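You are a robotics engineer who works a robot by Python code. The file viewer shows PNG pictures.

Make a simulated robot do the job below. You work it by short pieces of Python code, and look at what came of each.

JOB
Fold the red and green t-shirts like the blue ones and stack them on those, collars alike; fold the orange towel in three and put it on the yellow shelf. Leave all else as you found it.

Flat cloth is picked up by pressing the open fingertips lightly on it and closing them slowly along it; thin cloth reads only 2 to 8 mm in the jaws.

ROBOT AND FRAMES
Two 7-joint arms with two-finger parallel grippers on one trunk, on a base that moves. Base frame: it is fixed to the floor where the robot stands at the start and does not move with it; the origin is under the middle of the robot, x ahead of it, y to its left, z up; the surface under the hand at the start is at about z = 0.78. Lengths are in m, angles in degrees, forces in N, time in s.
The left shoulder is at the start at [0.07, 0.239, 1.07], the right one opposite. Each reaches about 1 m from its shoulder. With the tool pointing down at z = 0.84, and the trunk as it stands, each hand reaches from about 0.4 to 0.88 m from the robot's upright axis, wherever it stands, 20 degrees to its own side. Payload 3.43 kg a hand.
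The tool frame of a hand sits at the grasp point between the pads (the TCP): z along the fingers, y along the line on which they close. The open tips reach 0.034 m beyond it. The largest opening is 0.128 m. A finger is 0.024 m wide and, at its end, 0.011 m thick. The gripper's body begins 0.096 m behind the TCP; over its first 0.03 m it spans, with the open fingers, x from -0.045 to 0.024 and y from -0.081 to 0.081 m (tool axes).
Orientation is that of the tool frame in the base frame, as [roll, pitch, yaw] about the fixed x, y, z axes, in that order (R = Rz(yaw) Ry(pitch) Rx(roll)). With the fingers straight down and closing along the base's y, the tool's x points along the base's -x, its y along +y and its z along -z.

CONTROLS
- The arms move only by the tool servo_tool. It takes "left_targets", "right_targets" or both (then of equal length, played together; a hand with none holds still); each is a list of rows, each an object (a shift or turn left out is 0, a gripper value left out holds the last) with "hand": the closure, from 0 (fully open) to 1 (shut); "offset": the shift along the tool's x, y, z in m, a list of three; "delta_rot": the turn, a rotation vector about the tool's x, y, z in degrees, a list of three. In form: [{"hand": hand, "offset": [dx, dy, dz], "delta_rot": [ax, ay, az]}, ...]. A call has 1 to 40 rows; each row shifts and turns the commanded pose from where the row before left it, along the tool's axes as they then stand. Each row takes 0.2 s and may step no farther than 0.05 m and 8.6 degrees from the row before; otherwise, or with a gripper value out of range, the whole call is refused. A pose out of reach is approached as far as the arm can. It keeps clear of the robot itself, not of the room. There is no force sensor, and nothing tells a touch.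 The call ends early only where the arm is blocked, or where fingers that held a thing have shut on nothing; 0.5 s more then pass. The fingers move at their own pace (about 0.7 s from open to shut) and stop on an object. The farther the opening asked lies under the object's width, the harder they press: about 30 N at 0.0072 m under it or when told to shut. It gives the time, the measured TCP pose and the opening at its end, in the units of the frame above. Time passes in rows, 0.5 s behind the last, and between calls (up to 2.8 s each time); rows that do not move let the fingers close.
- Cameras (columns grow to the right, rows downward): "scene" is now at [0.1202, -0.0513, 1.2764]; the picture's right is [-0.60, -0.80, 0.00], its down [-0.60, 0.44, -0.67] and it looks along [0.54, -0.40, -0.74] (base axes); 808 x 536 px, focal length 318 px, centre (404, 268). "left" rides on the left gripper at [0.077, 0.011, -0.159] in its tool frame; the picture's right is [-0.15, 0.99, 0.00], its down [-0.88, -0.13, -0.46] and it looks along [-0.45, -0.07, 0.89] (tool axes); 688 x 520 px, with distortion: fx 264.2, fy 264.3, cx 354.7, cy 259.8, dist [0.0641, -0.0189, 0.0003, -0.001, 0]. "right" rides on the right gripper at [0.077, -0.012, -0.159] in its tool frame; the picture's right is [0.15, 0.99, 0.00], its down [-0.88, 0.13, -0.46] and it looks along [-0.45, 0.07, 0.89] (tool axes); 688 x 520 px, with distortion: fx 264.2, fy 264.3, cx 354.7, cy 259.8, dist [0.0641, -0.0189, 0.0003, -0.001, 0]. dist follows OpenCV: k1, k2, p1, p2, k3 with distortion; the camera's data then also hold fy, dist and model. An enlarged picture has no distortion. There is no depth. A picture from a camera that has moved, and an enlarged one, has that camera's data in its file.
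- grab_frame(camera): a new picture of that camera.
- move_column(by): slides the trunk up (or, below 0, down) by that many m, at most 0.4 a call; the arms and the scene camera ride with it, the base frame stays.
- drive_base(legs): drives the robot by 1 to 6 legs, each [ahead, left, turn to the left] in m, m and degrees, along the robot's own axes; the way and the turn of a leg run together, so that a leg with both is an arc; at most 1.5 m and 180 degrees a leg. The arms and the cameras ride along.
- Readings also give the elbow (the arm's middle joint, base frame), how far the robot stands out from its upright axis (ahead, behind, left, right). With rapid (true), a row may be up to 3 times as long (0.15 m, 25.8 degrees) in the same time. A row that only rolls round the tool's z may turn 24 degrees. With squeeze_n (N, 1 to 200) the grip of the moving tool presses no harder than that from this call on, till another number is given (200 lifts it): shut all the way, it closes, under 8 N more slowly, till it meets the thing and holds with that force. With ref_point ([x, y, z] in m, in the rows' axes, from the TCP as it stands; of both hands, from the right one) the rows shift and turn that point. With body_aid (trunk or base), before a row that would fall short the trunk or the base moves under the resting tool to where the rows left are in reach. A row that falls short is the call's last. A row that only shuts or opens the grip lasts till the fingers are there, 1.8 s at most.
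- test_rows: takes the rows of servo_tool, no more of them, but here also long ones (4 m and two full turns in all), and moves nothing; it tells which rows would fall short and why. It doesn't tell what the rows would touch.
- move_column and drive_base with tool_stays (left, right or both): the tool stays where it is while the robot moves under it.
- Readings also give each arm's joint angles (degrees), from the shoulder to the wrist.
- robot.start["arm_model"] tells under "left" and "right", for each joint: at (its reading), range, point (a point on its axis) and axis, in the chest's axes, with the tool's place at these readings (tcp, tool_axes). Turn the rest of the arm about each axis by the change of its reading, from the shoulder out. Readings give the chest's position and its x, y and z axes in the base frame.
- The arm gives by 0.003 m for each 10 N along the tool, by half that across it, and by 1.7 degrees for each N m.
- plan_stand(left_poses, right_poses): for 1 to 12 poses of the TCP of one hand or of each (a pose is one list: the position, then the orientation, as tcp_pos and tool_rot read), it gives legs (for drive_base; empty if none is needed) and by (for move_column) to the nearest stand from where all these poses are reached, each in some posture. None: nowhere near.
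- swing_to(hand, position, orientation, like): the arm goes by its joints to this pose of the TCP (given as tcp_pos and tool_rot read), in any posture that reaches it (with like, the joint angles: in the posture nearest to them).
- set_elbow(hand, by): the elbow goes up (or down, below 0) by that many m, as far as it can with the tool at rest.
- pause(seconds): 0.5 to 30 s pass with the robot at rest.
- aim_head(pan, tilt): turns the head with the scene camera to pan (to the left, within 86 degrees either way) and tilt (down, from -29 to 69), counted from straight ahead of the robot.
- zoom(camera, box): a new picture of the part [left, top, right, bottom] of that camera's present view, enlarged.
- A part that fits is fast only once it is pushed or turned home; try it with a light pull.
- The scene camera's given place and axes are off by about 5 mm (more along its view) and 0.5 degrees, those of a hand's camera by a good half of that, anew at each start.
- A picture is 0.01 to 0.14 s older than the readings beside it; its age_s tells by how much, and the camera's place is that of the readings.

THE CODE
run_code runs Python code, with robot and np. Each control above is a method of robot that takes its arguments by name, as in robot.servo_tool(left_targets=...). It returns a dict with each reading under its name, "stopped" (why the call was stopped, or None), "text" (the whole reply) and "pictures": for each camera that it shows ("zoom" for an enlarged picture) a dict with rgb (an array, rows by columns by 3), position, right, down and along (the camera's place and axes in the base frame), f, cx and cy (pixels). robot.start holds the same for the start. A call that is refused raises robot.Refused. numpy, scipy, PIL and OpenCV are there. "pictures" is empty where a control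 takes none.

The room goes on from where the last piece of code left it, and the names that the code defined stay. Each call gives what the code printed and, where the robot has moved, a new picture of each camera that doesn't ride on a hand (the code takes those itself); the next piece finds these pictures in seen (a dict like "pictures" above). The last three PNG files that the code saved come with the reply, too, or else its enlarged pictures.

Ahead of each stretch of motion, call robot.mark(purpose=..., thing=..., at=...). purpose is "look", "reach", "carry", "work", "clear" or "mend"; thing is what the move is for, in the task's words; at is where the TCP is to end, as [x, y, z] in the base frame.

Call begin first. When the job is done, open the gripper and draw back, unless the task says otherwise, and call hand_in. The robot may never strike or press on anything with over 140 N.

Request:
begin()

```text
The code runs in /workdir/runs/start0.
time: 0.0
left_tcp_pos: [0.7207, -0.0211, 0.9573]
left_tool_rot: [179.9, -0.1, -179.9]
left_gripper_width: 0.128
left_joint angles: [100.6, 3.0, -88.9, 55.9, 97.8, -97.1, 53.6]
left_elbow: [0.492, 0.23, 1.15]
right_tcp_pos: [0.3908, -0.4588, 0.9608]
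right_tool_rot: [-180.0, -0.1, -180.0]
right_gripper_width: 0.128
right_joint angles: [142.4, 83.5, -122.6, 127.6, -73.8, 102.1, -135.9]
right_elbow: [0.13, -0.662, 1.12]
trunk travel left (down, up): [-0.55, 0.39]
robot x, y, heading: [-0.0006, -0.0012, 0.2]
stands out: [0.78, 0.3, 0.31, 0.74]
chest position: [0.004, -0.0022, 1.0699]
chest axes: [[1.0, 0.0, -0.0037], [0.0, 1.0, 0.0021], [0.0037, -0.0021, 1.0]]
head pan, tilt: [-36.6, 47.7]
at 0 s; pictures: scene
```

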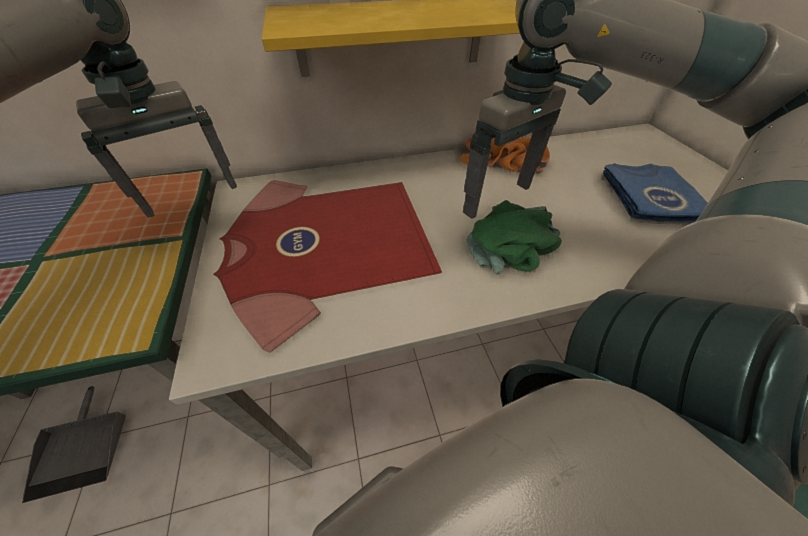

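```python
print(robot.start.keys())
print(robot.start['text'])
for k,v in robot.start['pictures'].items():
    print(k,{a:b for a,b in v.items() if a!='rgb'})
print(robot.start['arm_model'])
from PIL import Image
def save(p,name):
    Image.fromarray(p['rgb'] if isinstance(p,dict) else p).save(name)
z=robot.zoom(camera='scene',box=[580,130,740,240]); save(z['pictures']['zoom'],'z1.png')
print({a:b for a,b in z['pictures']['zoom'].items() if a!='rgb'}, z['pictures']['zoom']['rgb'].shape)
z=robot.zoom(camera='scene',box=[190,160,470,360]); save(z['pictures']['zoom'],'z2.png')
z=robot.zoom(camera='scene',box=[420,120,620,290]); save(z['pictures']['zoom'],'z3.png')
```

```text
dict_keys(['stopped', 'text', 'time', 'left_tcp_pos', 'left_tool_rot', 'left_gripper_width', 'left_joint angles', 'left_elbow', 'right_tcp_pos', 'right_tool_rot', 'right_gripper_width', 'right_joint angles', 'right_elbow', 'trunk travel left (down, up)', 'robot x, y, heading', 'stands out', 'chest position', 'chest axes', 'head pan, tilt', 'pictures', 'arm_model'])
time: 0.0
left_tcp_pos: [0.7207, -0.0211, 0.9573]
left_tool_rot: [179.9, -0.1, -179.9]
left_gripper_width: 0.128
left_joint angles: [100.6, 3.0, -88.9, 55.9, 97.8, -97.1, 53.6]
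left_elbow: [0.492, 0.23, 1.15]
right_tcp_pos: [0.3908, -0.4588, 0.9608]
right_tool_rot: [-180.0, -0.1, -180.0]
right_gripper_width: 0.128
right_joint angles: [142.4, 83.5, -122.6, 127.6, -73.8, 102.1, -135.9]
right_elbow: [0.13, -0.662, 1.12]
trunk travel left (down, up): [-0.55, 0.39]
robot x, y, heading: [-0.0006, -0.0012, 0.2]
stands out: [0.78, 0.3, 0.31, 0.74]
chest position: [0.004, -0.0022, 1.0699]
chest axes: [[1.0, 0.0, -0.0037], [0.0, 1.0, 0.0021], [0.0037, -0.0021, 1.0]]
head pan, tilt: [-36.6, 47.7]
scene {'position': array([ 0.1202, -0.0513,  1.2764]), 'right': array([-5.966e-01, -8.025e-01,  6.000e-04]), 'down': array([-0.5957,  0.4424, -0.6704]), 'along': array([ 0.5377, -0.4003, -0.742 ]), 'f': 317.9, 'cx': 404.0, 'cy': 268.0, 'age_s': 0.036}
right {'position': array([ 0.3146, -0.47  ,  1.1205]), 'right': array([-1.478e-01,  9.891e-01,  6.000e-04]), 'down': array([0.8808, 0.1313, 0.455 ]), 'along': array([ 0.4499,  0.0677, -0.8905]), 'f': 264.2, 'cx': 354.7, 'cy': 259.8, 'fy': 264.3, 'dist': array([ 0.0641, -0.0189,  0.0003, -0.001 ,  0.    ]), 'model': 'radial', 'age_s': 0.043}
left {'position': array([ 0.6436, -0.0091,  1.1169]), 'right': array([1.433e-01, 9.897e-01, 7.000e-04]), 'down': array([ 0.8818, -0.1281,  0.454 ]), 'along': array([ 0.4494, -0.0644, -0.891 ]), 'f': 264.2, 'cx': 354.7, 'cy': 259.8, 'fy': 264.3, 'dist': array([ 0.0641, -0.0189,  0.0003, -0.001 ,  0.    ]), 'model': 'radial', 'age_s': 0.042}
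{'left': {'at': [100.55, 3.04, -88.92, 55.9, 97.78, -97.13, 53.55], 'range': [[-66.0, 170.0], [-23.0, 147.0], [-147.0, 147.0], [2.0, 144.0], [-164.0, 164.0], [-115.0, 115.0], [-172.0, 172.0]], 'point': [[0.066, 0.1655, 0.0003], [0.066, 0.2417, 0.0001], [0.1921, 0.2485, 0.0241], [0.4879, 0.2319, 0.081], [0.5771, 0.1658, 0.0994], [0.7121, -0.0166, 0.1291], [0.7125, -0.0167, 0.0741]], 'axis': [[0.0, -1.0, 0.0021], [-0.1868, 0.002, 0.9824], [-0.981, -0.0534, -0.1864], [0.1877, -0.0209, -0.982], [-0.5902, 0.7968, -0.1298], [-0.8033, -0.5955, -0.0031], [-0.0058, 0.0027, 1.0]], 'slides': [False, False, False, False, False, False, False], 'tcp': [0.7135, -0.0172, -0.1069], 'tool_axes': [[-1.0, -0.0018, -0.0058], [-0.0018, 1.0, -0.0027], [0.0058, -0.0027, -1.0]]}, 'right': {'at': [142.43, 83.51, -122.61, 127.57, -73.82, 102.11, -135.88], 'range': [[-66.0, 170.0], [-23.0, 147.0], [-147.0, 147.0], [2.0, 144.0], [-164.0, 164.0], [-115.0, 115.0], [-172.0, 172.0]], 'point': [[0.066, -0.1611, 0.0009], [0.066, -0.2372, 0.0011], [0.0748, -0.3649, 0.0129], [0.126, -0.6597, 0.0515], [0.2218, -0.61, 0.0835], [0.3821, -0.454, 0.132], [0.3824, -0.4542, 0.077]], 'axis': [[0.0, -1.0, 0.0021], [0.7949, -0.0013, -0.6067], [0.0686, -0.9934, 0.092], [-0.3447, 0.0629, 0.9366], [0.7002, 0.6817, 0.2119], [-0.6965, 0.7175, -0.007], [0.0065, -0.0035, -1.0]], 'slides': [False, False, False, False, False, False, False], 'tcp': [0.3836, -0.4548, -0.104], 'tool_axes': [[-1.0, -0.0004, -0.0065], [-0.0004, 1.0, -0.0035], [0.0065, -0.0035, -1.0]]}}
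{'position': array([ 0.1202, -0.0513,  1.2764]), 'right': array([-5.966e-01, -8.025e-01,  6.000e-04]), 'down': array([-0.5957,  0.4424, -0.6704]), 'along': array([ 0.5377, -0.4003, -0.742 ]), 'f': 1548.8, 'cx': -843.4, 'cy': 672.4, 'age_s': 0.036} (536, 808, 3)
at 0 s; pictures: z1.png, z2.png, z3.png
```

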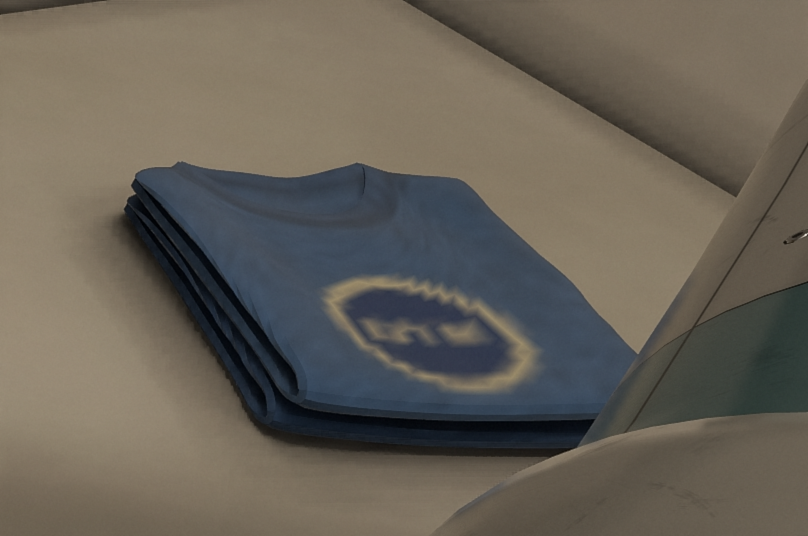

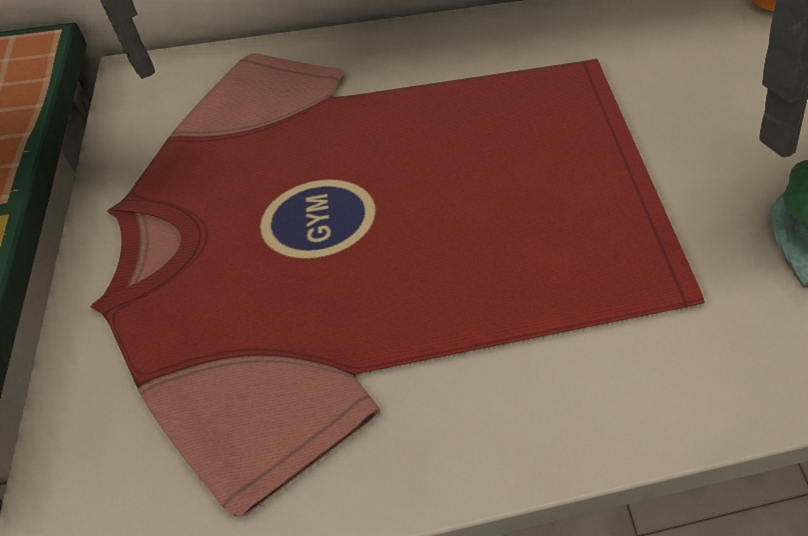

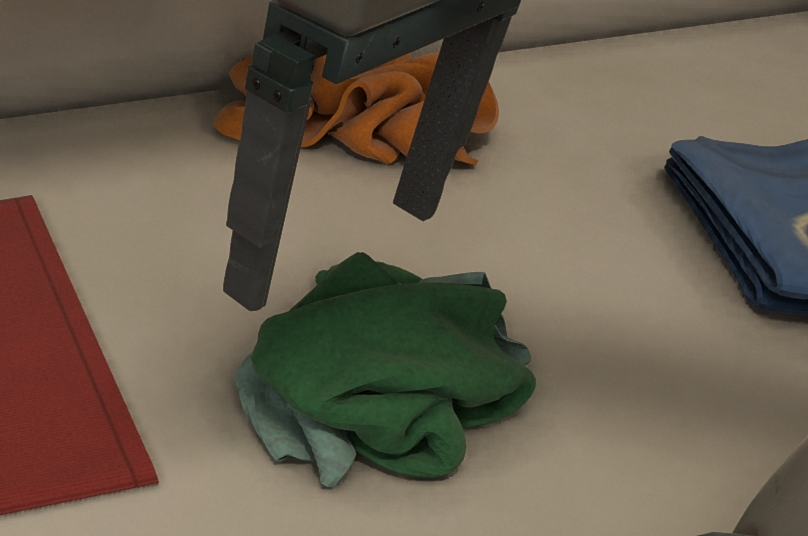

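```python
import cv2
from scipy.spatial.transform import Rotation as Rot
def ray(p,u,v):
    if 'dist' in p and p['dist'] is not None:
        K=np.array([[p['f'],0,p['cx']],[0,p.get('fy',p['f']),p['cy']],[0,0,1.]])
        x,y=cv2.undistortPoints(np.array([[[u,v]]],float),K,np.array(p['dist'],float))[0,0]
    else:
        x,y=(u-p['cx'])/p['f'],(v-p['cy'])/p['f']
    return np.array(p['right'])*x+np.array(p['down'])*y+np.array(p['along'])
def onz(p,u,v,z=0.78):
    d=ray(p,u,v); o=np.array(p['position']); return o+d*(z-o[2])/d[2]
def proj(p,P):
    P=np.asarray(P,float); Q=P-np.array(p['position'])
    zz=Q@np.array(p['along']); x=Q@np.array(p['right'])/zz; y=Q@np.array(p['down'])/zz
    if 'dist' in p and p['dist'] is not None:
        k1,k2,p1,p2,k3=p['dist']; r2=x*x+y*y; s=1+k1*r2+k2*r2*r2+k3*r2**3
        bad=r2>3.2
        x,y=x*s+2*p1*x*y+p2*(r2+2*x*x), y*s+p1*(r2+2*y*y)+2*p2*x*y
        x=np.where(bad,-99,x)
    u=x*p['f']+p['cx']; v=y*p.get('fy',p['f'])+p['cy']
    u=np.where(zz>0,u,-1e4)
    return np.stack([u,v],-1)
def ortho(p,x0,x1,y0,y1,z=0.78,res=0.001,grid=0.05,gain=1.4):
    # up = +x, left = +y
    xs=np.arange(x1,x0,-res); ys=np.arange(y1,y0,-res)
    X,Y=np.meshgrid(xs,ys,indexing='ij')
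    uv=proj(p,np.stack([X,Y,np.full_like(X,z)],-1)).astype(np.float32)
    im=cv2.remap(p['rgb'],uv[...,0],uv[...,1],cv2.INTER_CUBIC)
    im=np.clip(im.astype(float)*gain,0,255).astype(np.uint8)
    if grid:
        ov=im.copy()
        for gx in np.arange(np.ceil(x0/grid)*grid,x1,grid):
            r=int(round((x1-gx)/res)); cv2.line(ov,(0,r),(im.shape[1],r),(255,255,255),1)
        for gy in np.arange(np.ceil(y0/grid)*grid,y1,grid):
            c=int(round((y1-gy)/res)); cv2.line(ov,(c,0),(c,im.shape[0]),(255,255,255),1)
        im=cv2.addWeighted(ov,0.25,im,0.75,0)
        for gx in np.arange(np.ceil(x0/grid)*grid,x1,grid):
            r=int(round((x1-gx)/res)); cv2.putText(im,'%.2f'%gx,(2,r-2),0,0.38,(0,255,255),1,cv2.LINE_AA)
        for gy in np.arange(np.ceil(y0/grid)*grid,y1,grid):
            c=int(round((y1-gy)/res)); cv2.putText(im,'%.2f'%gy,(c-16,12),0,0.35,(255,255,0),1,cv2.LINE_AA)
    return im
def grab(c):
    return robot.grab_frame(camera=c)['pictures'][c]
S0=robot.start['pictures']['scene']
L0=grab('left');R0=grab('right')
save(np.hstack([L0['rgb'],R0['rgb']]),'h.png')
save(ortho(S0,0.0,1.1,-1.5,0.4,res=0.0014,grid=0.1),'o.png')
for n,uv in dict(tabFL=(170,398),tabBL=(217,182),tabBR=(649,124),tabF=(600,300),hemN=(441,272),hemF=(402,182)).items(): print(n,onz(S0,*uv))
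```

```text
tabFL [0.47824208 0.13001356 0.78      ]
tabBL [ 1.04911982 -0.09370388  0.78      ]
tabBR [ 0.51443451 -1.43345043  0.78      ]
tabF [ 0.18762803 -0.57311965  0.78      ]
hemN [ 0.42501776 -0.37422322  0.78      ]
hemF [ 0.74229446 -0.50722613  0.78      ]
at 0 s; pictures: h.png, o.png
```

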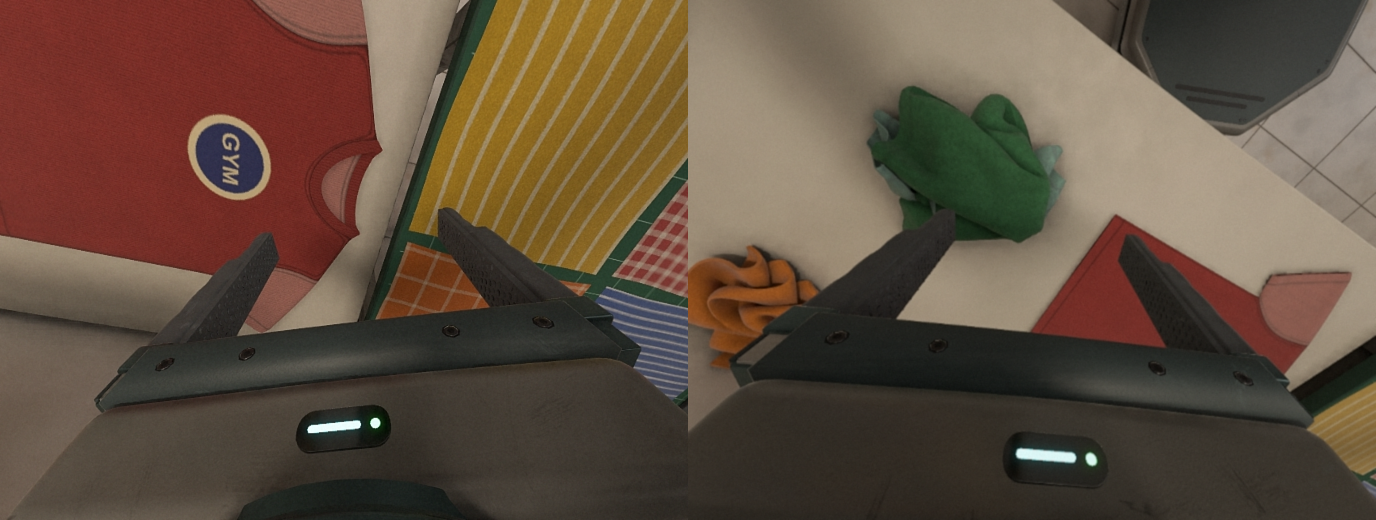

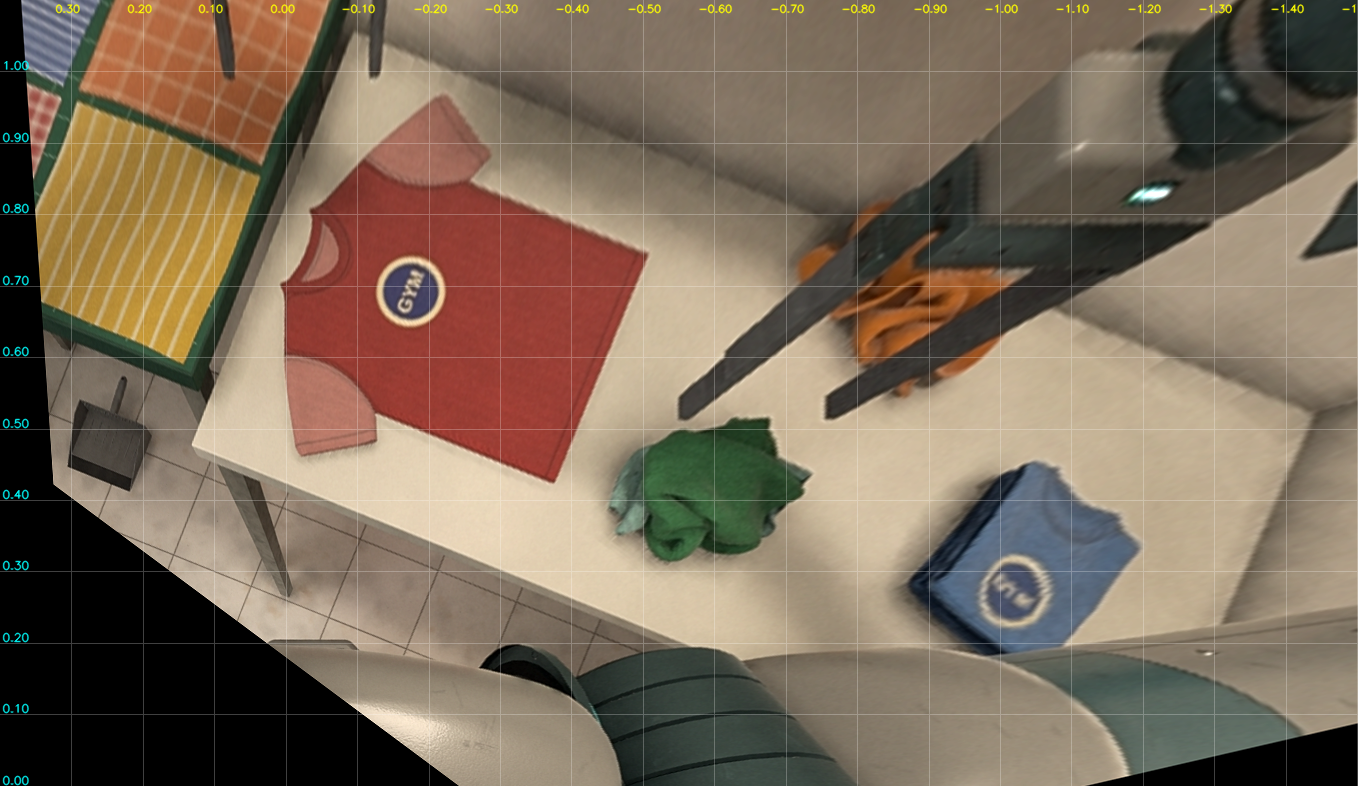

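```python
TH=np.radians(-22.0)
RT=np.array([[np.cos(TH),-np.sin(TH),0],[np.sin(TH),np.cos(TH),0],[0,0,1]])  # table->base
def T(P): return np.asarray(P,float)@RT      # base->table
def B(P): return np.asarray(P,float)@RT.T    # table->base
def pT(p):
    q=dict(p)
    for k in ('position','right','down','along'): q[k]=T(p[k])
    return q
np.set_printoptions(precision=4,suppress=True)
s=pT(S0)
for n,uv in dict(tabFL=(170,398),tabBL=(217,182),tabBR=(649,124),tabF=(600,300),hemN=(441,272),hemF=(402,182)).items(): print(n,onz(s,*uv))
def onu(p,u,v,U):
    d=ray(p,u,v); o=p['position']; return o+d*(U-o[0])/d[0]
for U in (1.01,1.04,1.07):
    b=onu(s,266,6,U); print(U,'back',b,'front',onz(s,263,40,b[2]),onz(s,517,24,b[2]),'brk',onu(s,305,76,U),onu(s,474,62,U))
z=robot.zoom(camera='scene',box=[240,0,560,200]); save(z['pictures']['zoom'],'z1.png')
save(np.hstack([ortho(pT(L0),0.35,1.1,-0.3,0.4),ortho(pT(R0),0.35,1.1,-0.75,-0.05)]),'o.png')
save(ortho(s,0.3,1.1,-1.2,0.4,res=0.0012,grid=0.1),'o2.png')
```

```text
tabFL [0.3947 0.2997 0.78  ]
tabBL [1.0078 0.3061 0.78  ]
tabBR [ 1.014  -1.1364  0.78  ]
tabF [ 0.3887 -0.4611  0.78  ]
hemN [ 0.5343 -0.1878  0.78  ]
hemF [ 0.8783 -0.1922  0.78  ]
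1.01 back [1.01   0.0601 1.1528] front [0.7337 0.0567 1.1528] [ 0.7344 -0.36    1.1528] brk [1.01   0.0116 1.0209] [ 1.01   -0.4213  1.0209]
1.04 back [1.04   0.0622 1.1486] front [0.7542 0.0587 1.1486] [ 0.755  -0.3722  1.1486] brk [1.04   0.0121 1.0122] [ 1.04   -0.4356  1.0122]
1.07 back [1.07   0.0644 1.1444] front [0.7748 0.0607 1.1444] [ 0.7756 -0.3844  1.1444] brk [1.07   0.0125 1.0035] [ 1.07   -0.4499  1.0035]
at 0 s; pictures: z1.png, o.png, o2.png
```

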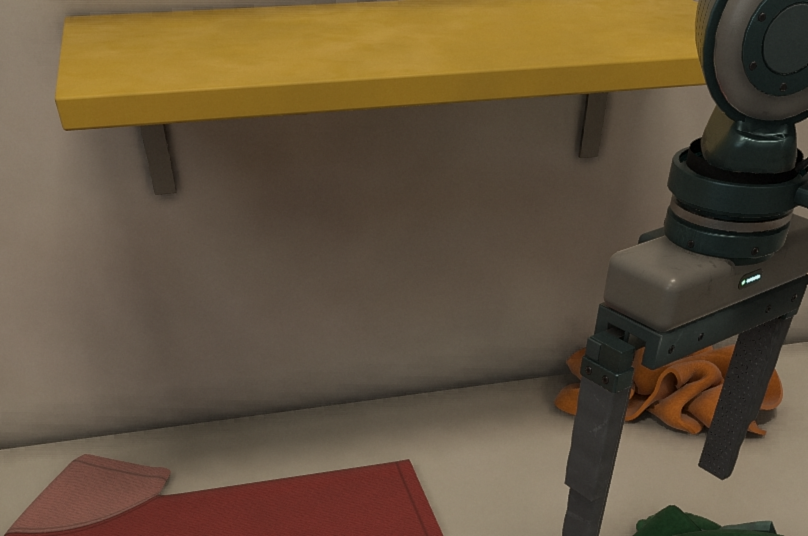

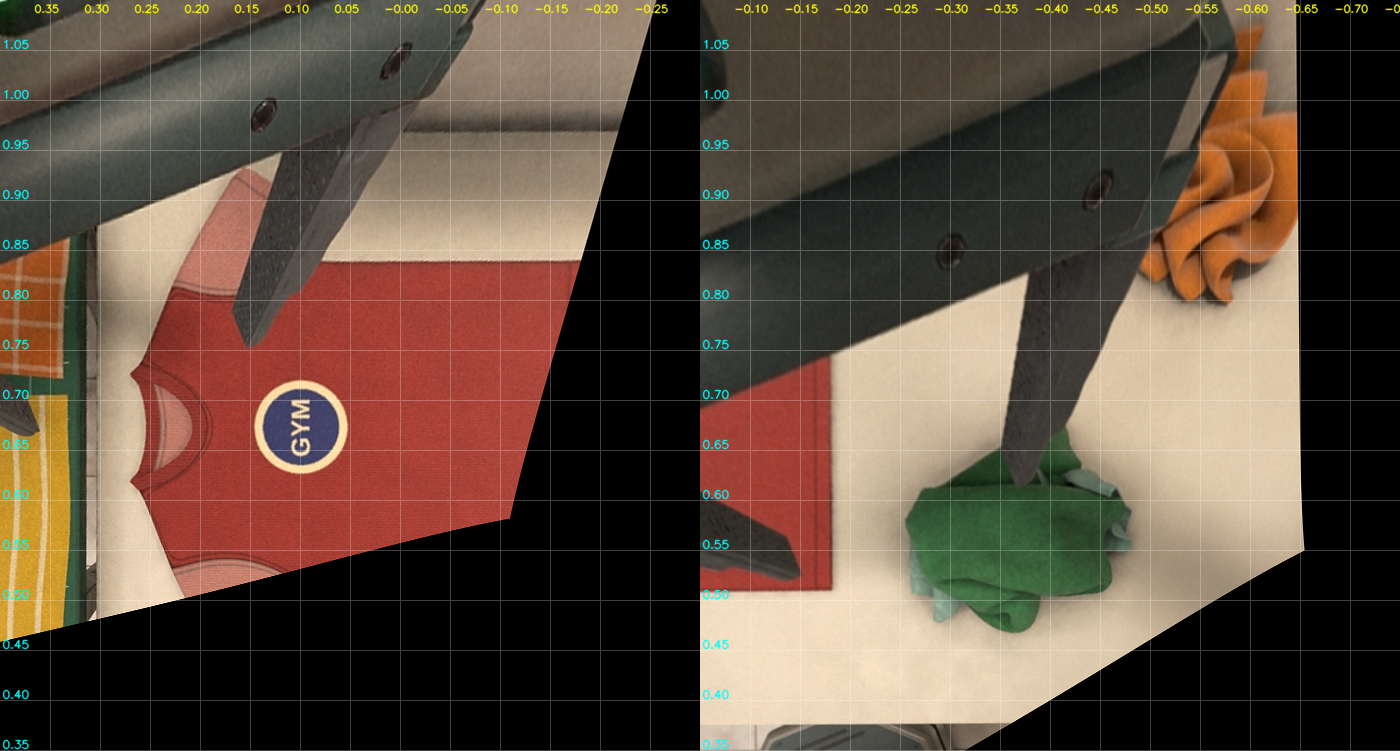

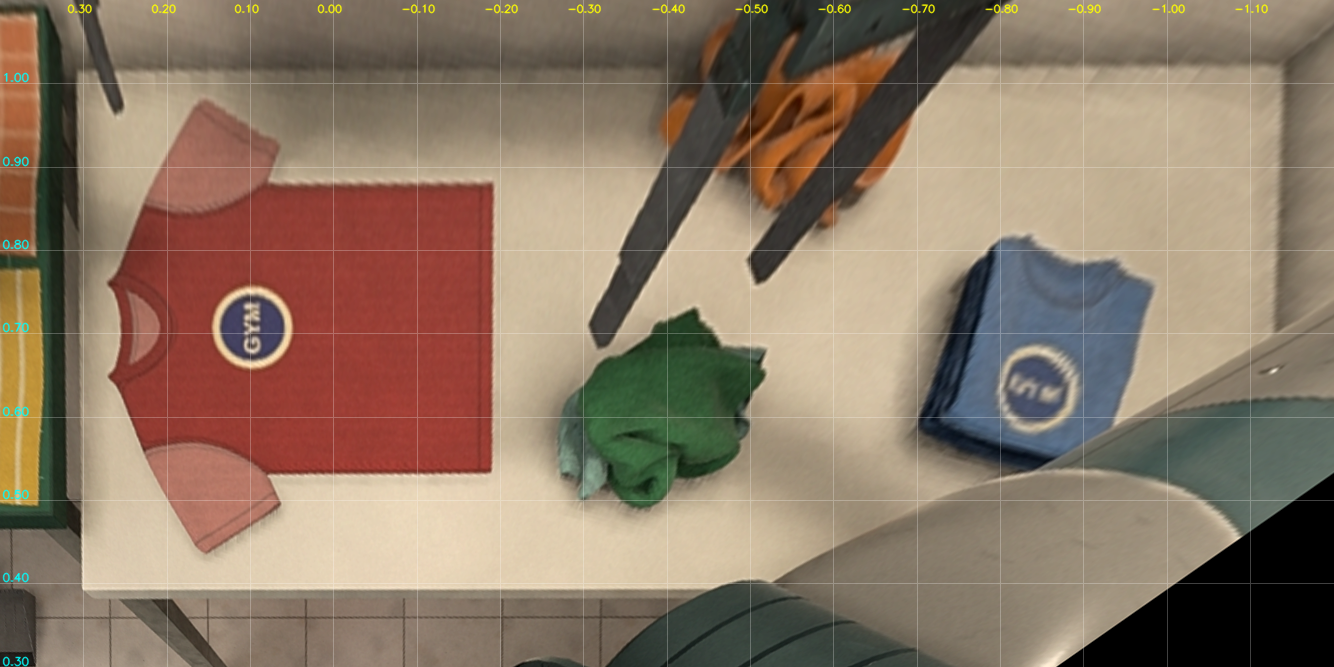

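```python
def zoom(c,box): return robot.zoom(camera=c,box=[int(b) for b in box])['pictures']['zoom']
def Rm(rpy): return Rot.from_euler('xyz',rpy,degrees=True).as_matrix()
st=robot.start
def tipcorners(st,h):
    P=np.array(st[h+'_tcp_pos']);R=Rm(st[h+'_tool_rot']);w=st[h+'_gripper_width']/2
    return np.array([P+R@np.array([x,s*(w+t),0.034]) for s in (-1,1) for x in (-.012,.012) for t in (0,.011)])
def mark(p,pts,col=(0,255,255),gain=1.6):
    im=np.clip(p['rgb']*float(gain),0,255).astype(np.uint8).copy()
    for q in proj(p,pts): cv2.circle(im,(int(round(q[0])),int(round(q[1]))),2,col,-1)
    return im
Za=zoom('scene',[120,140,255,230]);Zb=zoom('scene',[435,150,570,240])
save(np.hstack([mark(Za,tipcorners(st,'left')),mark(Zb,tipcorners(st,'right'))]),'a.png')
Zc=zoom('left',[230,140,490,330]);Zd=zoom('right',[220,140,480,330])
save(np.hstack([mark(Zc,tipcorners(st,'left')),mark(Zd,tipcorners(st,'right'))]),'b.png')
```

```text
at 0 s; pictures: a.png, b.png
```

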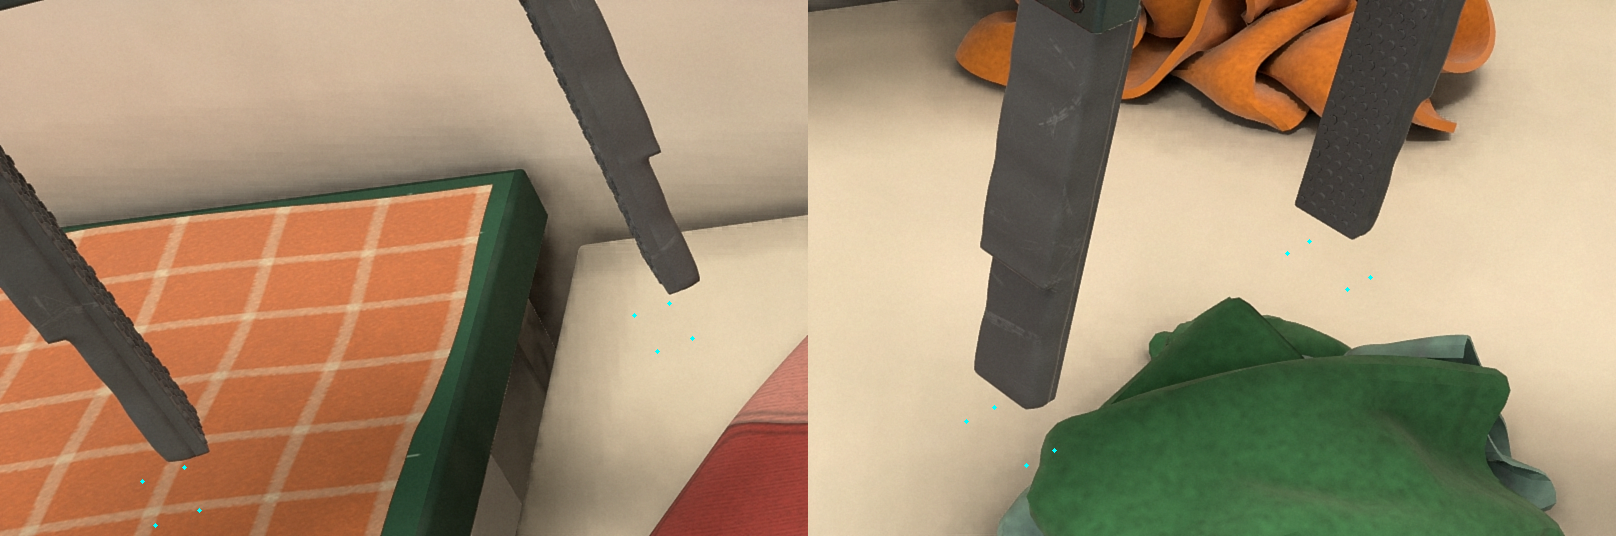

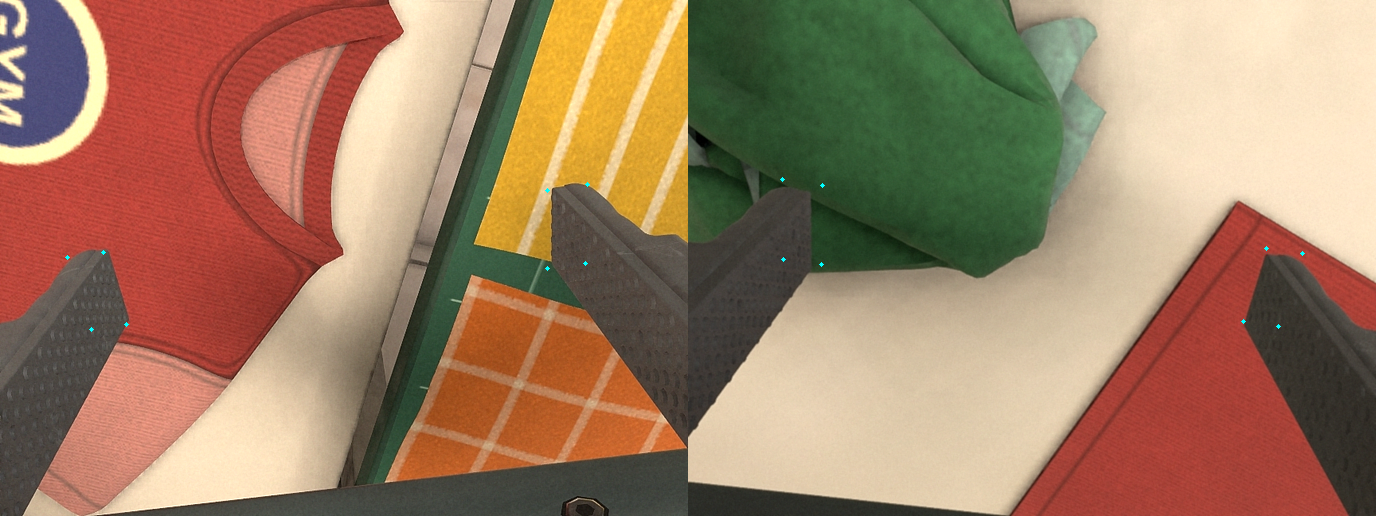

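```python
def G(p,g=1.6): return np.clip(p['rgb']*float(g),0,255).astype(np.uint8)
Ze=zoom('scene',[200,170,335,260]);Zf=zoom('scene',[205,265,340,355])
Zg=zoom('scene',[330,175,480,280]);Zh=zoom('scene',[150,330,285,420])
save(np.vstack([np.hstack([G(Ze),G(Zf)]),np.hstack([G(Zg),G(Zh)])]),'a.png')
Zi=zoom('right',[548,225,688,345]);Zj=zoom('left',[170,100,400,340])
save(np.hstack([G(Zi,1.2),G(Zj,1.2)]),'b.png')
```

```text
at 0 s; pictures: a.png, b.png
```

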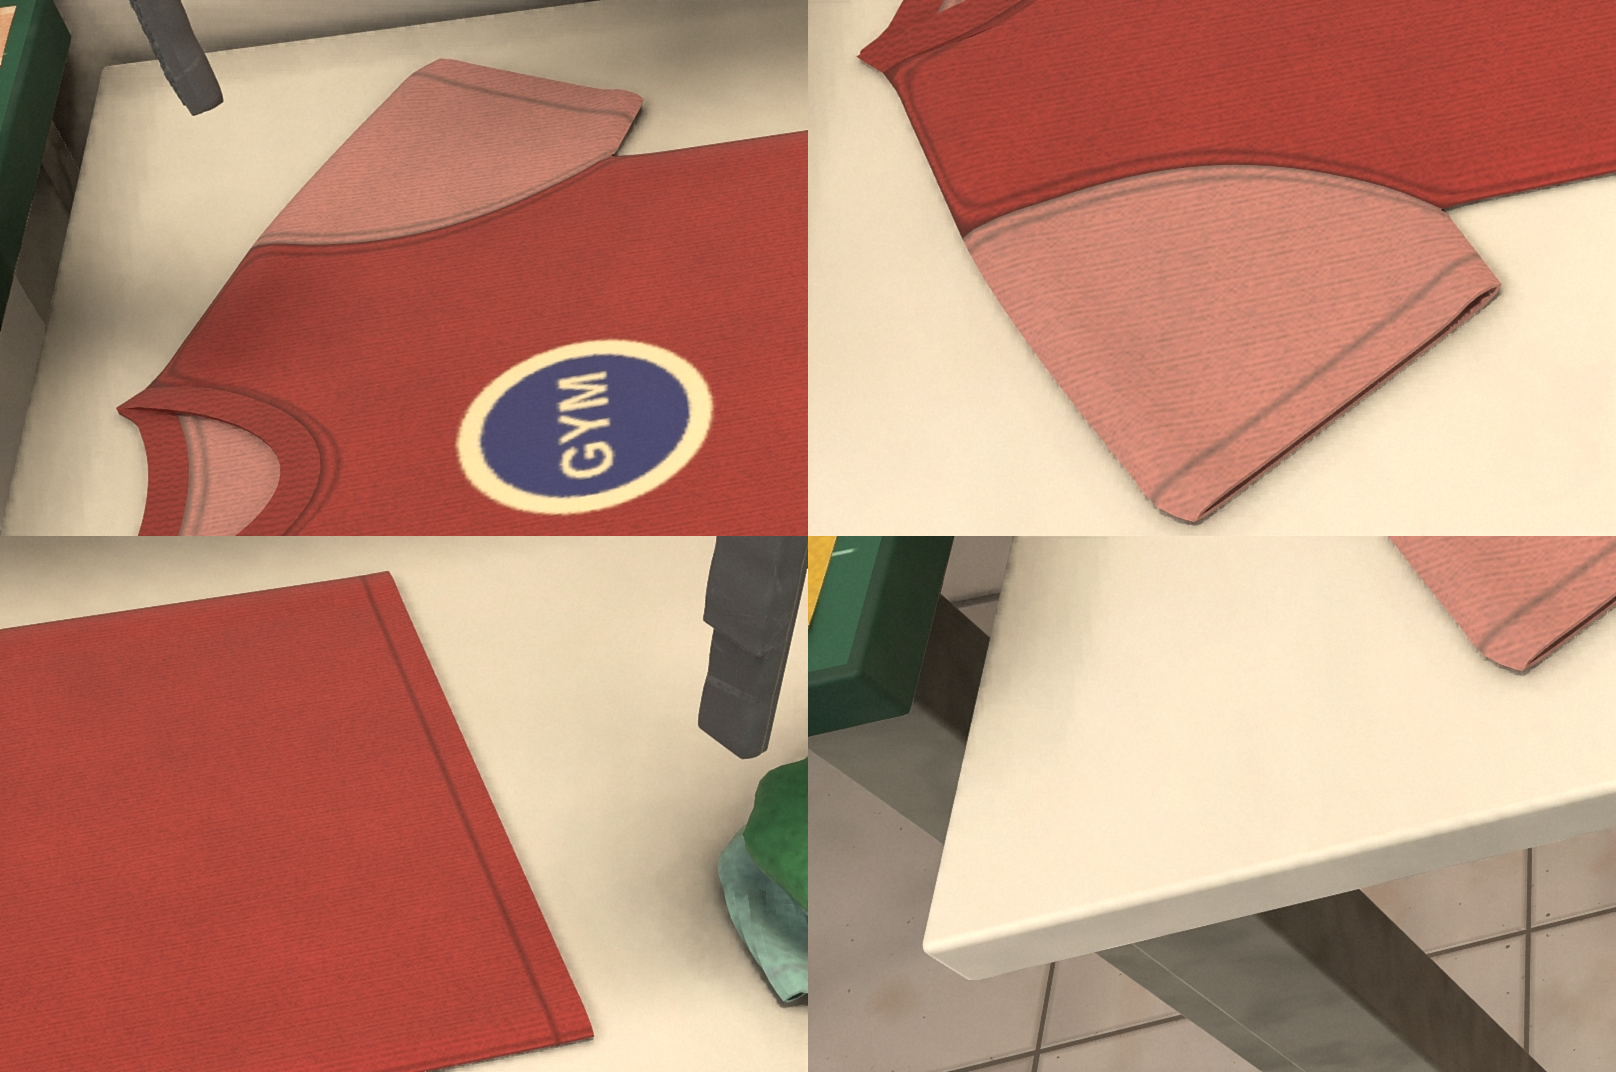

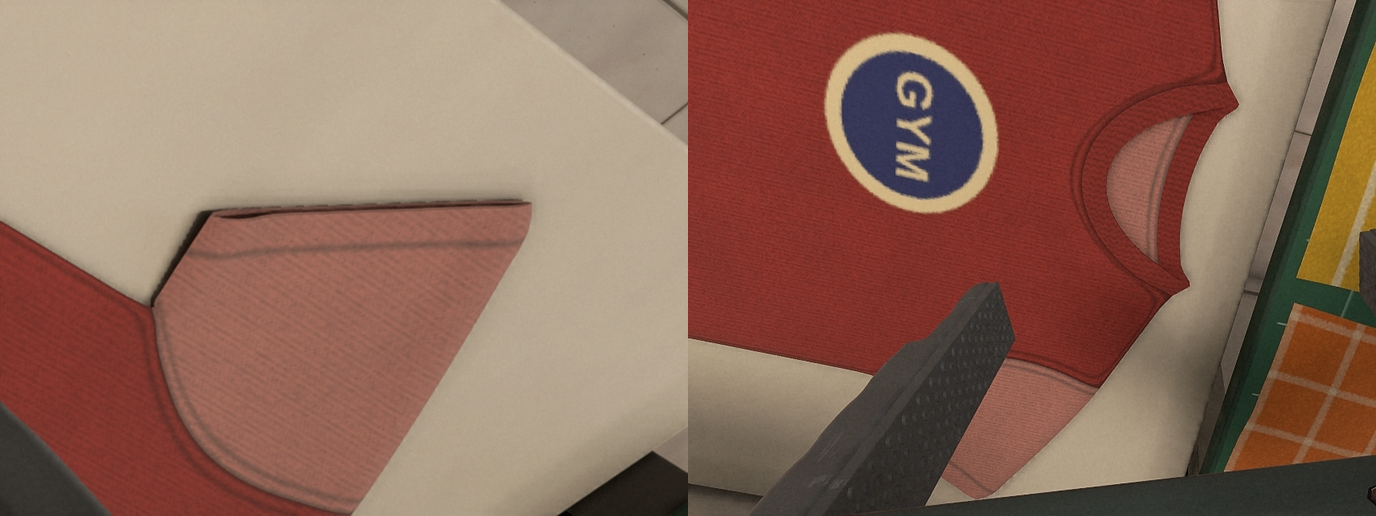

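```python
from scipy.optimize import least_squares
CAL={'scene':np.zeros(6),'left':np.zeros(6),'right':np.zeros(6)}
def corr(p,c,x=None):
    x=CAL[c] if x is None else x
    A=np.stack([p['right'],p['down'],p['along']],1)
    U,_,Vt=np.linalg.svd(A);A=U@Vt
    A2=A@Rot.from_rotvec(x[:3]).as_matrix()
    q=dict(p);q['position']=np.array(p['position'])+A@x[3:];q['right'],q['down'],q['along']=A2.T
    return q
def fing(st,h,x,s,t=0.0):
    return np.array(st[h+'_tcp_pos'])+Rm(st[h+'_tool_rot'])@np.array([x,s*(st[h+'_gripper_width']/2+t),0.034])
hw=0.011
KN=[('scene',Za,(208,452),fing(st,'left',hw,1)),('scene',Za,(669,294),fing(st,'left',hw,-1)),
('scene',Zb,(247,400),fing(st,'right',hw,1)),('scene',Zb,(488,205),fing(st,'right',-hw,-1)),('scene',Zb,(545,239),fing(st,'right',hw,-1)),
('left',Zc,(103,251),fing(st,'left',hw,-1)),('left',Zc,(128,322),fing(st,'left',-hw,-1)),('left',Zc,(552,189),fing(st,'left',hw,1)),('left',Zc,(552,261),fing(st,'left',-hw,1)),
('right',Zd,(123,193),fing(st,'right',hw,-1)),('right',Zd,(123,258),fing(st,'right',-hw,-1)),('right',Zd,(577,256),fing(st,'right',hw,1)),('right',Zd,(557,321),fing(st,'right',-hw,1))]
PT={'collarN':[('scene',Zf,(51,55)),('left',Zj,(550,104))],'collarF':[('scene',Ze,(118,409)),('left',Zj,(501,286))],
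'shF':[('scene',Ze,(254,246)),('left',Zj,(411,389))],'logo':[('scene',Ze,(585,424)),('left',Zj,(224,124))],
'pitN':[('scene',Zf,(636,210)),('right',Zi,(152,307))],'tipN':[('scene',Zf,(388,521)),('right',Zi,(530,203))],
'lowN':[('scene',Zf,(691,287)),('right',Zi,(213,213))],'shN':[('scene',Zf,(155,237)),('right',Zi,(352,514))],
'hemN':[('scene',Zg,(594,500)),('right',Zd,(550,201))],'tipF':[('scene',Ze,(441,59)),('left',Zj,(295,499))]}
def BA():
    names=list(PT)
    x0=np.concatenate([np.zeros(18),[0.785]]+[onz(PT[n][-1][1],*PT[n][-1][2],0.785) for n in names])
    def res(x):
        c={'scene':x[:6],'left':x[6:12],'right':x[12:18]};r=[]
        for k,sc in (('scene',1.3),('left',.6),('right',.6)):
            r+=list(c[k][:3]/np.radians(.5*sc))+list(c[k][3:]/(np.array([.004,.004,.006])*sc))
        for k,p,uv,P in KN:
            q=corr(p,k,c[k]);d=np.linalg.norm(P-q['position'])
            r+=list((proj(q,P)-uv)/p['f']*d/0.001)
        for i,n in enumerate(names):
            P=x[19+3*i:22+3*i]; r.append((P[2]-x[18])/0.002)
            for k,p,uv in PT[n]:
                q=corr(p,k,c[k]);d=np.linalg.norm(P-q['position'])
                r+=list((proj(q,P)-uv)/p['f']*d/0.0008)
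        return np.array(r)
    so=least_squares(res,x0,x_scale=0.01);x=so.x
    print('rms',np.sqrt(np.mean(so.fun**2)),'z',x[18],'+-',np.sqrt(np.linalg.inv(so.jac.T@so.jac)[18,18]))
    for j,k in enumerate(('scene','left','right')):
        CAL[k]=x[6*j:6*j+6];print(k,np.degrees(CAL[k][:3]),CAL[k][3:])
    for i,n in enumerate(names):print(n,T(x[19+3*i:22+3*i]))
BA()
s=pT(corr(S0,'scene'))
for n,(p,uv) in dict(tabFL=(Zh,(116,410)),tabF2=(Zh,(806,252)),tabBL=(Ze,(104,67)),tabBR=(S0,(649,124)),tabF=(S0,(600,300)),hemF=(Zg,(389,35))).items(): print(n,onz(pT(corr(p,'scene')),*uv))
for U in (0.97,0.99,1.01):
    b=onu(s,266,6,U); print(U,'back',b,'front',onz(s,263,40,b[2]),onz(s,517,24,b[2]),'brk',onu(s,305,76,U),onu(s,474,62,U))
```

```text
rms 0.6289690117042114 z 0.7810874396055133 +- 0.0013873246514247192
scene [-1.1766 -0.3237 -0.2919] [ 0.0022  0.0036 -0.0022]
left [-0.2882 -0.2954  0.1462] [ 0.0003 -0.0001  0.0004]
right [-0.1789  0.0854  0.2341] [ 0.0009 -0.0015  0.0037]
collarN [0.6207 0.2701 0.7808]
collarF [0.7286 0.2704 0.7805]
shF [0.8163 0.2283 0.7808]
logo [0.6721 0.1    0.7836]
pitN [0.5067 0.0811 0.7808]
tipN [0.4152 0.1549 0.7815]
lowN [0.4711 0.0659 0.7826]
shN [0.5337 0.2285 0.7802]
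hemN [ 0.51   -0.1805  0.7811]
tipF [0.9372 0.1577 0.779 ]
tabFL [0.3749 0.3021 0.78  ]
tabF2 [0.3745 0.1309 0.78  ]
tabBL [0.9675 0.3048 0.78  ]
tabBR [ 0.9657 -1.074   0.78  ]
tabF [ 0.3734 -0.4496  0.78  ]
hemF [ 0.8419 -0.1792  0.78  ]
0.97 back [0.97   0.0639 1.1403] front [0.7271 0.0611 1.1403] [ 0.7198 -0.3499  1.1403] brk [0.97   0.0179 1.0123] [ 0.97   -0.3986  1.0108]
0.99 back [0.99   0.0655 1.1371] front [0.7413 0.0626 1.1371] [ 0.7339 -0.3581  1.1371] brk [0.99   0.0185 1.0061] [ 0.99   -0.4079  1.0045]
1.01 back [1.01   0.0671 1.1339] front [0.7556 0.0641 1.1339] [ 0.748  -0.3663  1.1339] brk [1.01   0.019  0.9999] [ 1.01   -0.4173  0.9983]
at 0 s; pictures: none, as the robot has not moved
```

```python
def C(p,c='scene'): return pT(corr(p,c))
Zb1=zoom('scene',[595,145,725,232])
save(cv2.resize(G(Zb1,2.2),None,fx=1.7,fy=1.7,interpolation=cv2.INTER_CUBIC),'a.png')
save(np.hstack([ortho(C(Zb1),0.46,0.82,-0.98,-0.62,z=zz,res=0.0005,gain=2) for zz in (0.782,0.815)]),'b.png')
AM=robot.start['arm_model']
def fk(h,q):
    m=AM[h];R=np.eye(3);t=np.zeros(3);pts=[];axs=[]
    for i in range(7):
        a=np.array(m['axis'][i]);a=a/np.linalg.norm(a);p=np.array(m['point'][i])
        pts.append(R@p+t);axs.append(R@a)
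        Ri=Rot.from_rotvec(a*np.radians(q[i]-m['at'][i])).as_matrix()
        t=R@(p-Ri@p)+t;R=R@Ri
    return R@np.array(m['tcp'])+t,R@np.array(m['tool_axes']).T,np.array(pts),np.array(axs)
for h in ('left','right'):
    P,R,pts,_=fk(h,st[h+'_joint angles']);A=np.array(st['chest axes']).T
    print(h,A@P+st['chest position'],st[h+'_tcp_pos']);print(T(pts@A.T+st['chest position']))
    print(fk(h,[0]*7)[2],fk(h,[0]*7)[0],fk(h,[0]*7)[1])
```

```text
left [ 0.717  -0.0198  0.961 ] [0.7207, -0.0211, 0.9573]
[[ 0.0037  0.1776  1.0703]
 [-0.0248  0.2483  1.0703]
 [ 0.0897  0.3017  1.0939]
 [ 0.3704  0.3969  1.15  ]
 [ 0.4779  0.3689  1.168 ]
 [ 0.6714  0.2502  1.197 ]
 [ 0.6717  0.2503  1.142 ]]
[[ 0.066   0.1655  0.0003]
 [ 0.066   0.2417  0.0001]
 [ 0.0665  0.2414 -0.1284]
 [ 0.1003  0.2407 -0.4282]
 [ 0.068   0.2404 -0.536 ]
 [ 0.0689  0.2399 -0.7649]
 [ 0.0691  0.2398 -0.8199]] [ 0.0697  0.2394 -1.0009] [[-1.     -0.      0.0037]
 [ 0.      1.     -0.0022]
 [-0.0037 -0.0022 -1.    ]]
right [ 0.3871 -0.4566  0.9634] [0.3908, -0.4588, 0.9608]
[[ 0.1261 -0.1252  1.0702]
 [ 0.1546 -0.1957  1.0703]
 [ 0.2107 -0.3108  1.0818]
 [ 0.3688 -0.565   1.1196]
 [ 0.4391 -0.483   1.1513]
 [ 0.5293 -0.2782  1.1994]
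 [ 0.5294 -0.2783  1.1444]]
[[ 0.066  -0.1611  0.0009]
 [ 0.066  -0.2372  0.001 ]
 [ 0.0665 -0.2375 -0.1275]
 [ 0.1003 -0.2381 -0.4273]
 [ 0.0682 -0.2383 -0.5352]
 [ 0.069  -0.2388 -0.764 ]
 [ 0.0693 -0.2389 -0.819 ]] [ 0.07   -0.2392 -1.0001] [[-1.      0.0001  0.0037]
 [ 0.0001  1.     -0.002 ]
 [-0.0037 -0.002  -1.    ]]
at 0 s; pictures: a.png, b.png
```

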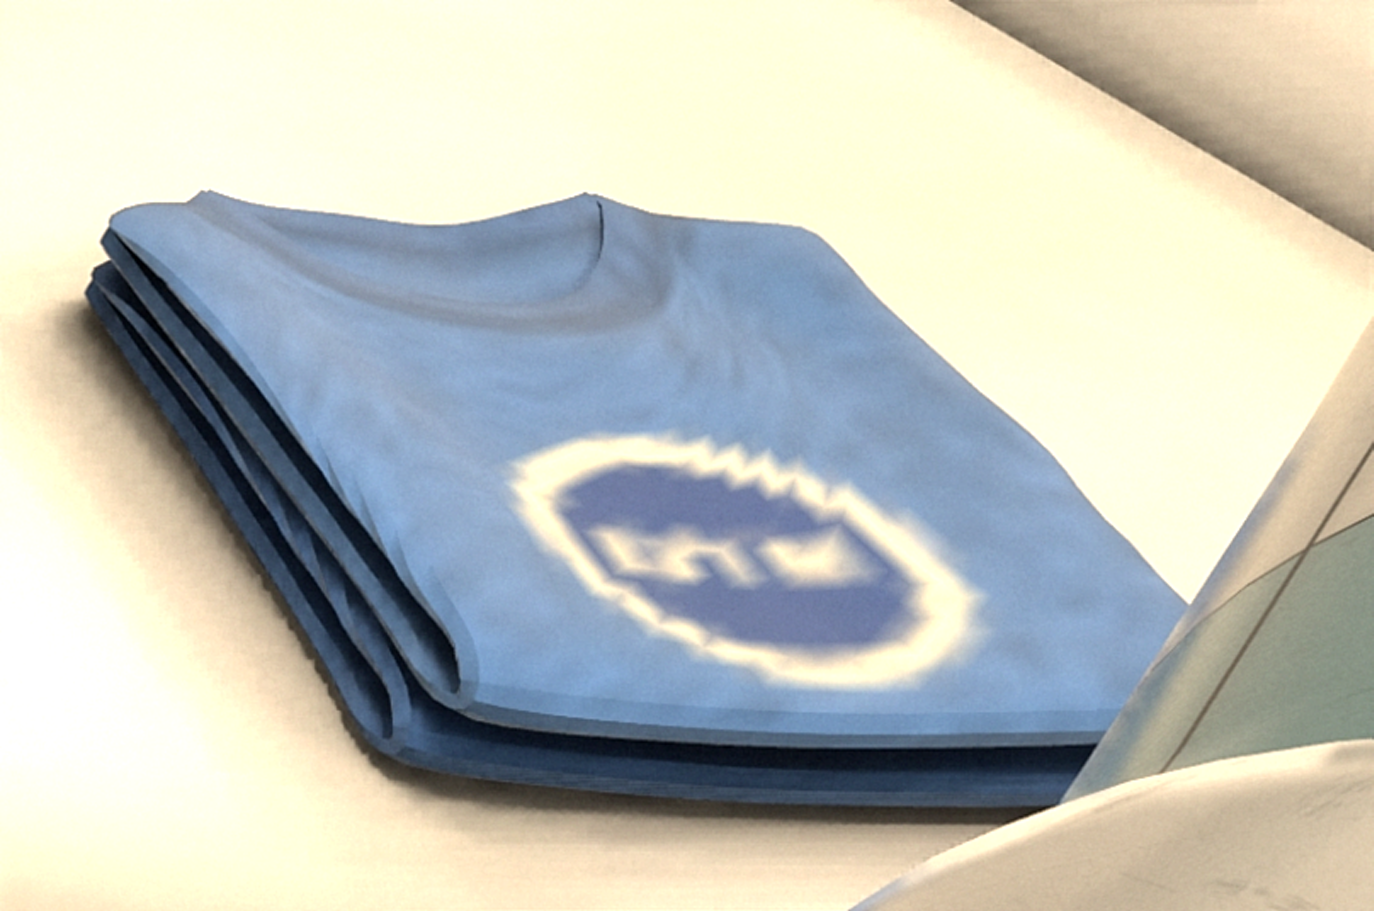

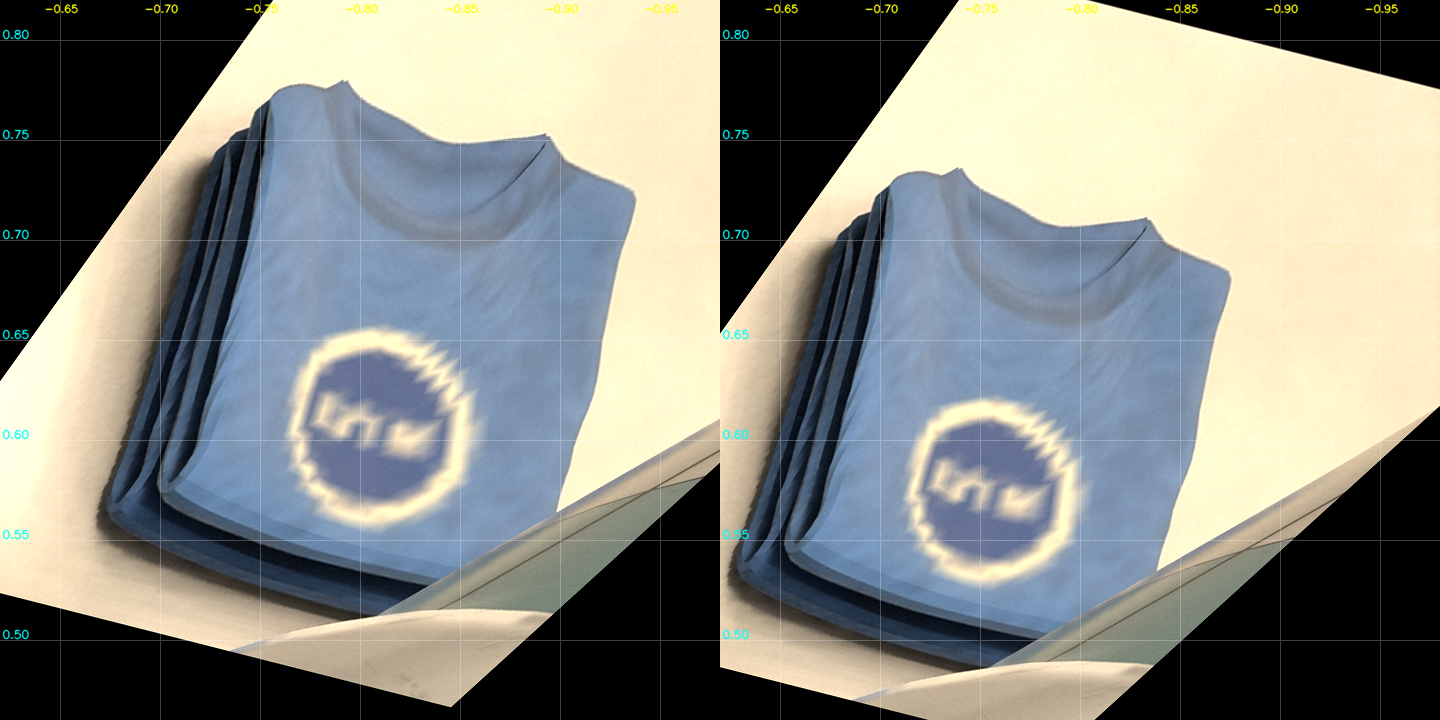

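```python
ST=robot.start
def upd(r):
    global ST
    if 'left_tcp_pos' in r: ST=r
    if r.get('stopped'): print('STOPPED:',r['stopped'])
    return r
def base_now():
    x,y,h=ST['robot x, y, heading']; p=T([x,y,0]); return np.array([p[0],p[1],h-np.degrees(TH)])
def leg_to(u,v,hd,frm=None):
    b=base_now() if frm is None else frm; a=np.radians(b[2]); d=np.array([u-b[0],v-b[1]])
    d=np.array([[np.cos(a),np.sin(a)],[-np.sin(a),np.cos(a)]])@d; th=np.radians(hd-b[2])
    if abs(th)>1e-4:
        V=np.array([[np.sin(th),-(1-np.cos(th))],[1-np.cos(th),np.sin(th)]])/th; d=np.linalg.solve(V,d)
    return [float(d[0]),float(d[1]),float(np.degrees(th))]
def pose(h): return T(ST[h+'_tcp_pos']),RT.T@Rm(ST[h+'_tool_rot'])
R0T=np.diag([-1.,1,-1])
def ori(yaw=0,fwd=0,side=0):
    # yaw about z, then lean: fwd>0 fingers point to +u, side>0 fingers point to +v
    return Rot.from_euler('x',side,degrees=True).as_matrix()@Rot.from_euler('y',-fwd,degrees=True).as_matrix()@Rot.from_euler('z',yaw,degrees=True).as_matrix()@R0T
def show():
    print('t',ST['time'],'base',base_now(),'chest z',ST['chest position'][2],'head',ST['head pan, tilt'])
    for h in('left','right'):
        P,R=pose(h); print(h,'tcp',P,'tip',P+R[:,2]*0.034,'z',R[:,2].round(2),'x',R[:,0].round(2),'w',ST[h+'_gripper_width'],'q',ST[h+'_joint angles'],'elb',T(ST[h+'_elbow']).round(2))
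robot.mark(purpose='reach',thing='red t-shirt',at=B([0.57,0.245,0.815]).tolist())
r=upd(robot.drive_base(legs=[leg_to(-0.04,0.03,0)],tool_stays='both'));print(r['text'])
r=upd(robot.move_column(by=0.2,tool_stays='both'))
r=upd(robot.aim_head(pan=0,tilt=50))
show()
```

```text
time: 4.1
left_tcp_pos: [0.7198, -0.0247, 0.9578]
left_tool_rot: [-179.9, 0.0, 179.6]
left_gripper_width: 0.128
left_joint angles: [101.1, 30.7, -89.8, 74.1, 97.6, -98.0, 66.1]
left_elbow: [0.553, 0.27, 1.145]
right_tcp_pos: [0.3869, -0.4609, 0.9607]
right_tool_rot: [179.8, -0.2, 179.6]
right_gripper_width: 0.128
right_joint angles: [124.4, 48.9, -118.7, 105.3, -69.2, 83.1, -152.7]
right_elbow: [0.07, -0.584, 1.228]
trunk travel left (down, up): [-0.55, 0.39]
robot x, y, heading: [-0.0274, 0.047, -22.6]
stands out: [0.77, 0.3, 0.5, 0.63]
chest position: [-0.0212, 0.0421, 1.0697]
chest axes: [[0.9236, -0.3834, -0.0045], [0.3834, 0.9236, 0.0005], [0.0039, -0.0022, 1.0]]
head pan, tilt: [-36.6, 47.7]
t 9.2 base [-0.043   0.0333 -0.6   ] chest z 1.2671 head [0.0, 49.9]
left tcp [0.6769 0.2465 0.9578] tip [0.677  0.2465 0.9238] z [ 0. -0. -1.] x [-0.93 -0.37  0.  ] w 0.128 q [86.6, 31.6, -95.1, 76.5, 88.6, -82.3, 67.3] elb [0.41 0.46 1.24]
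right tcp [ 0.5314 -0.2825  0.9607] tip [ 0.5313 -0.2824  0.9267] z [-0.  0. -1.] x [-0.93 -0.37  0.  ] w 0.128 q [107.3, 48.0, -126.0, 107.7, -85.3, 64.8, -147.2] elb [ 0.32 -0.51  1.34]
at 9 s; pictures: scene
```

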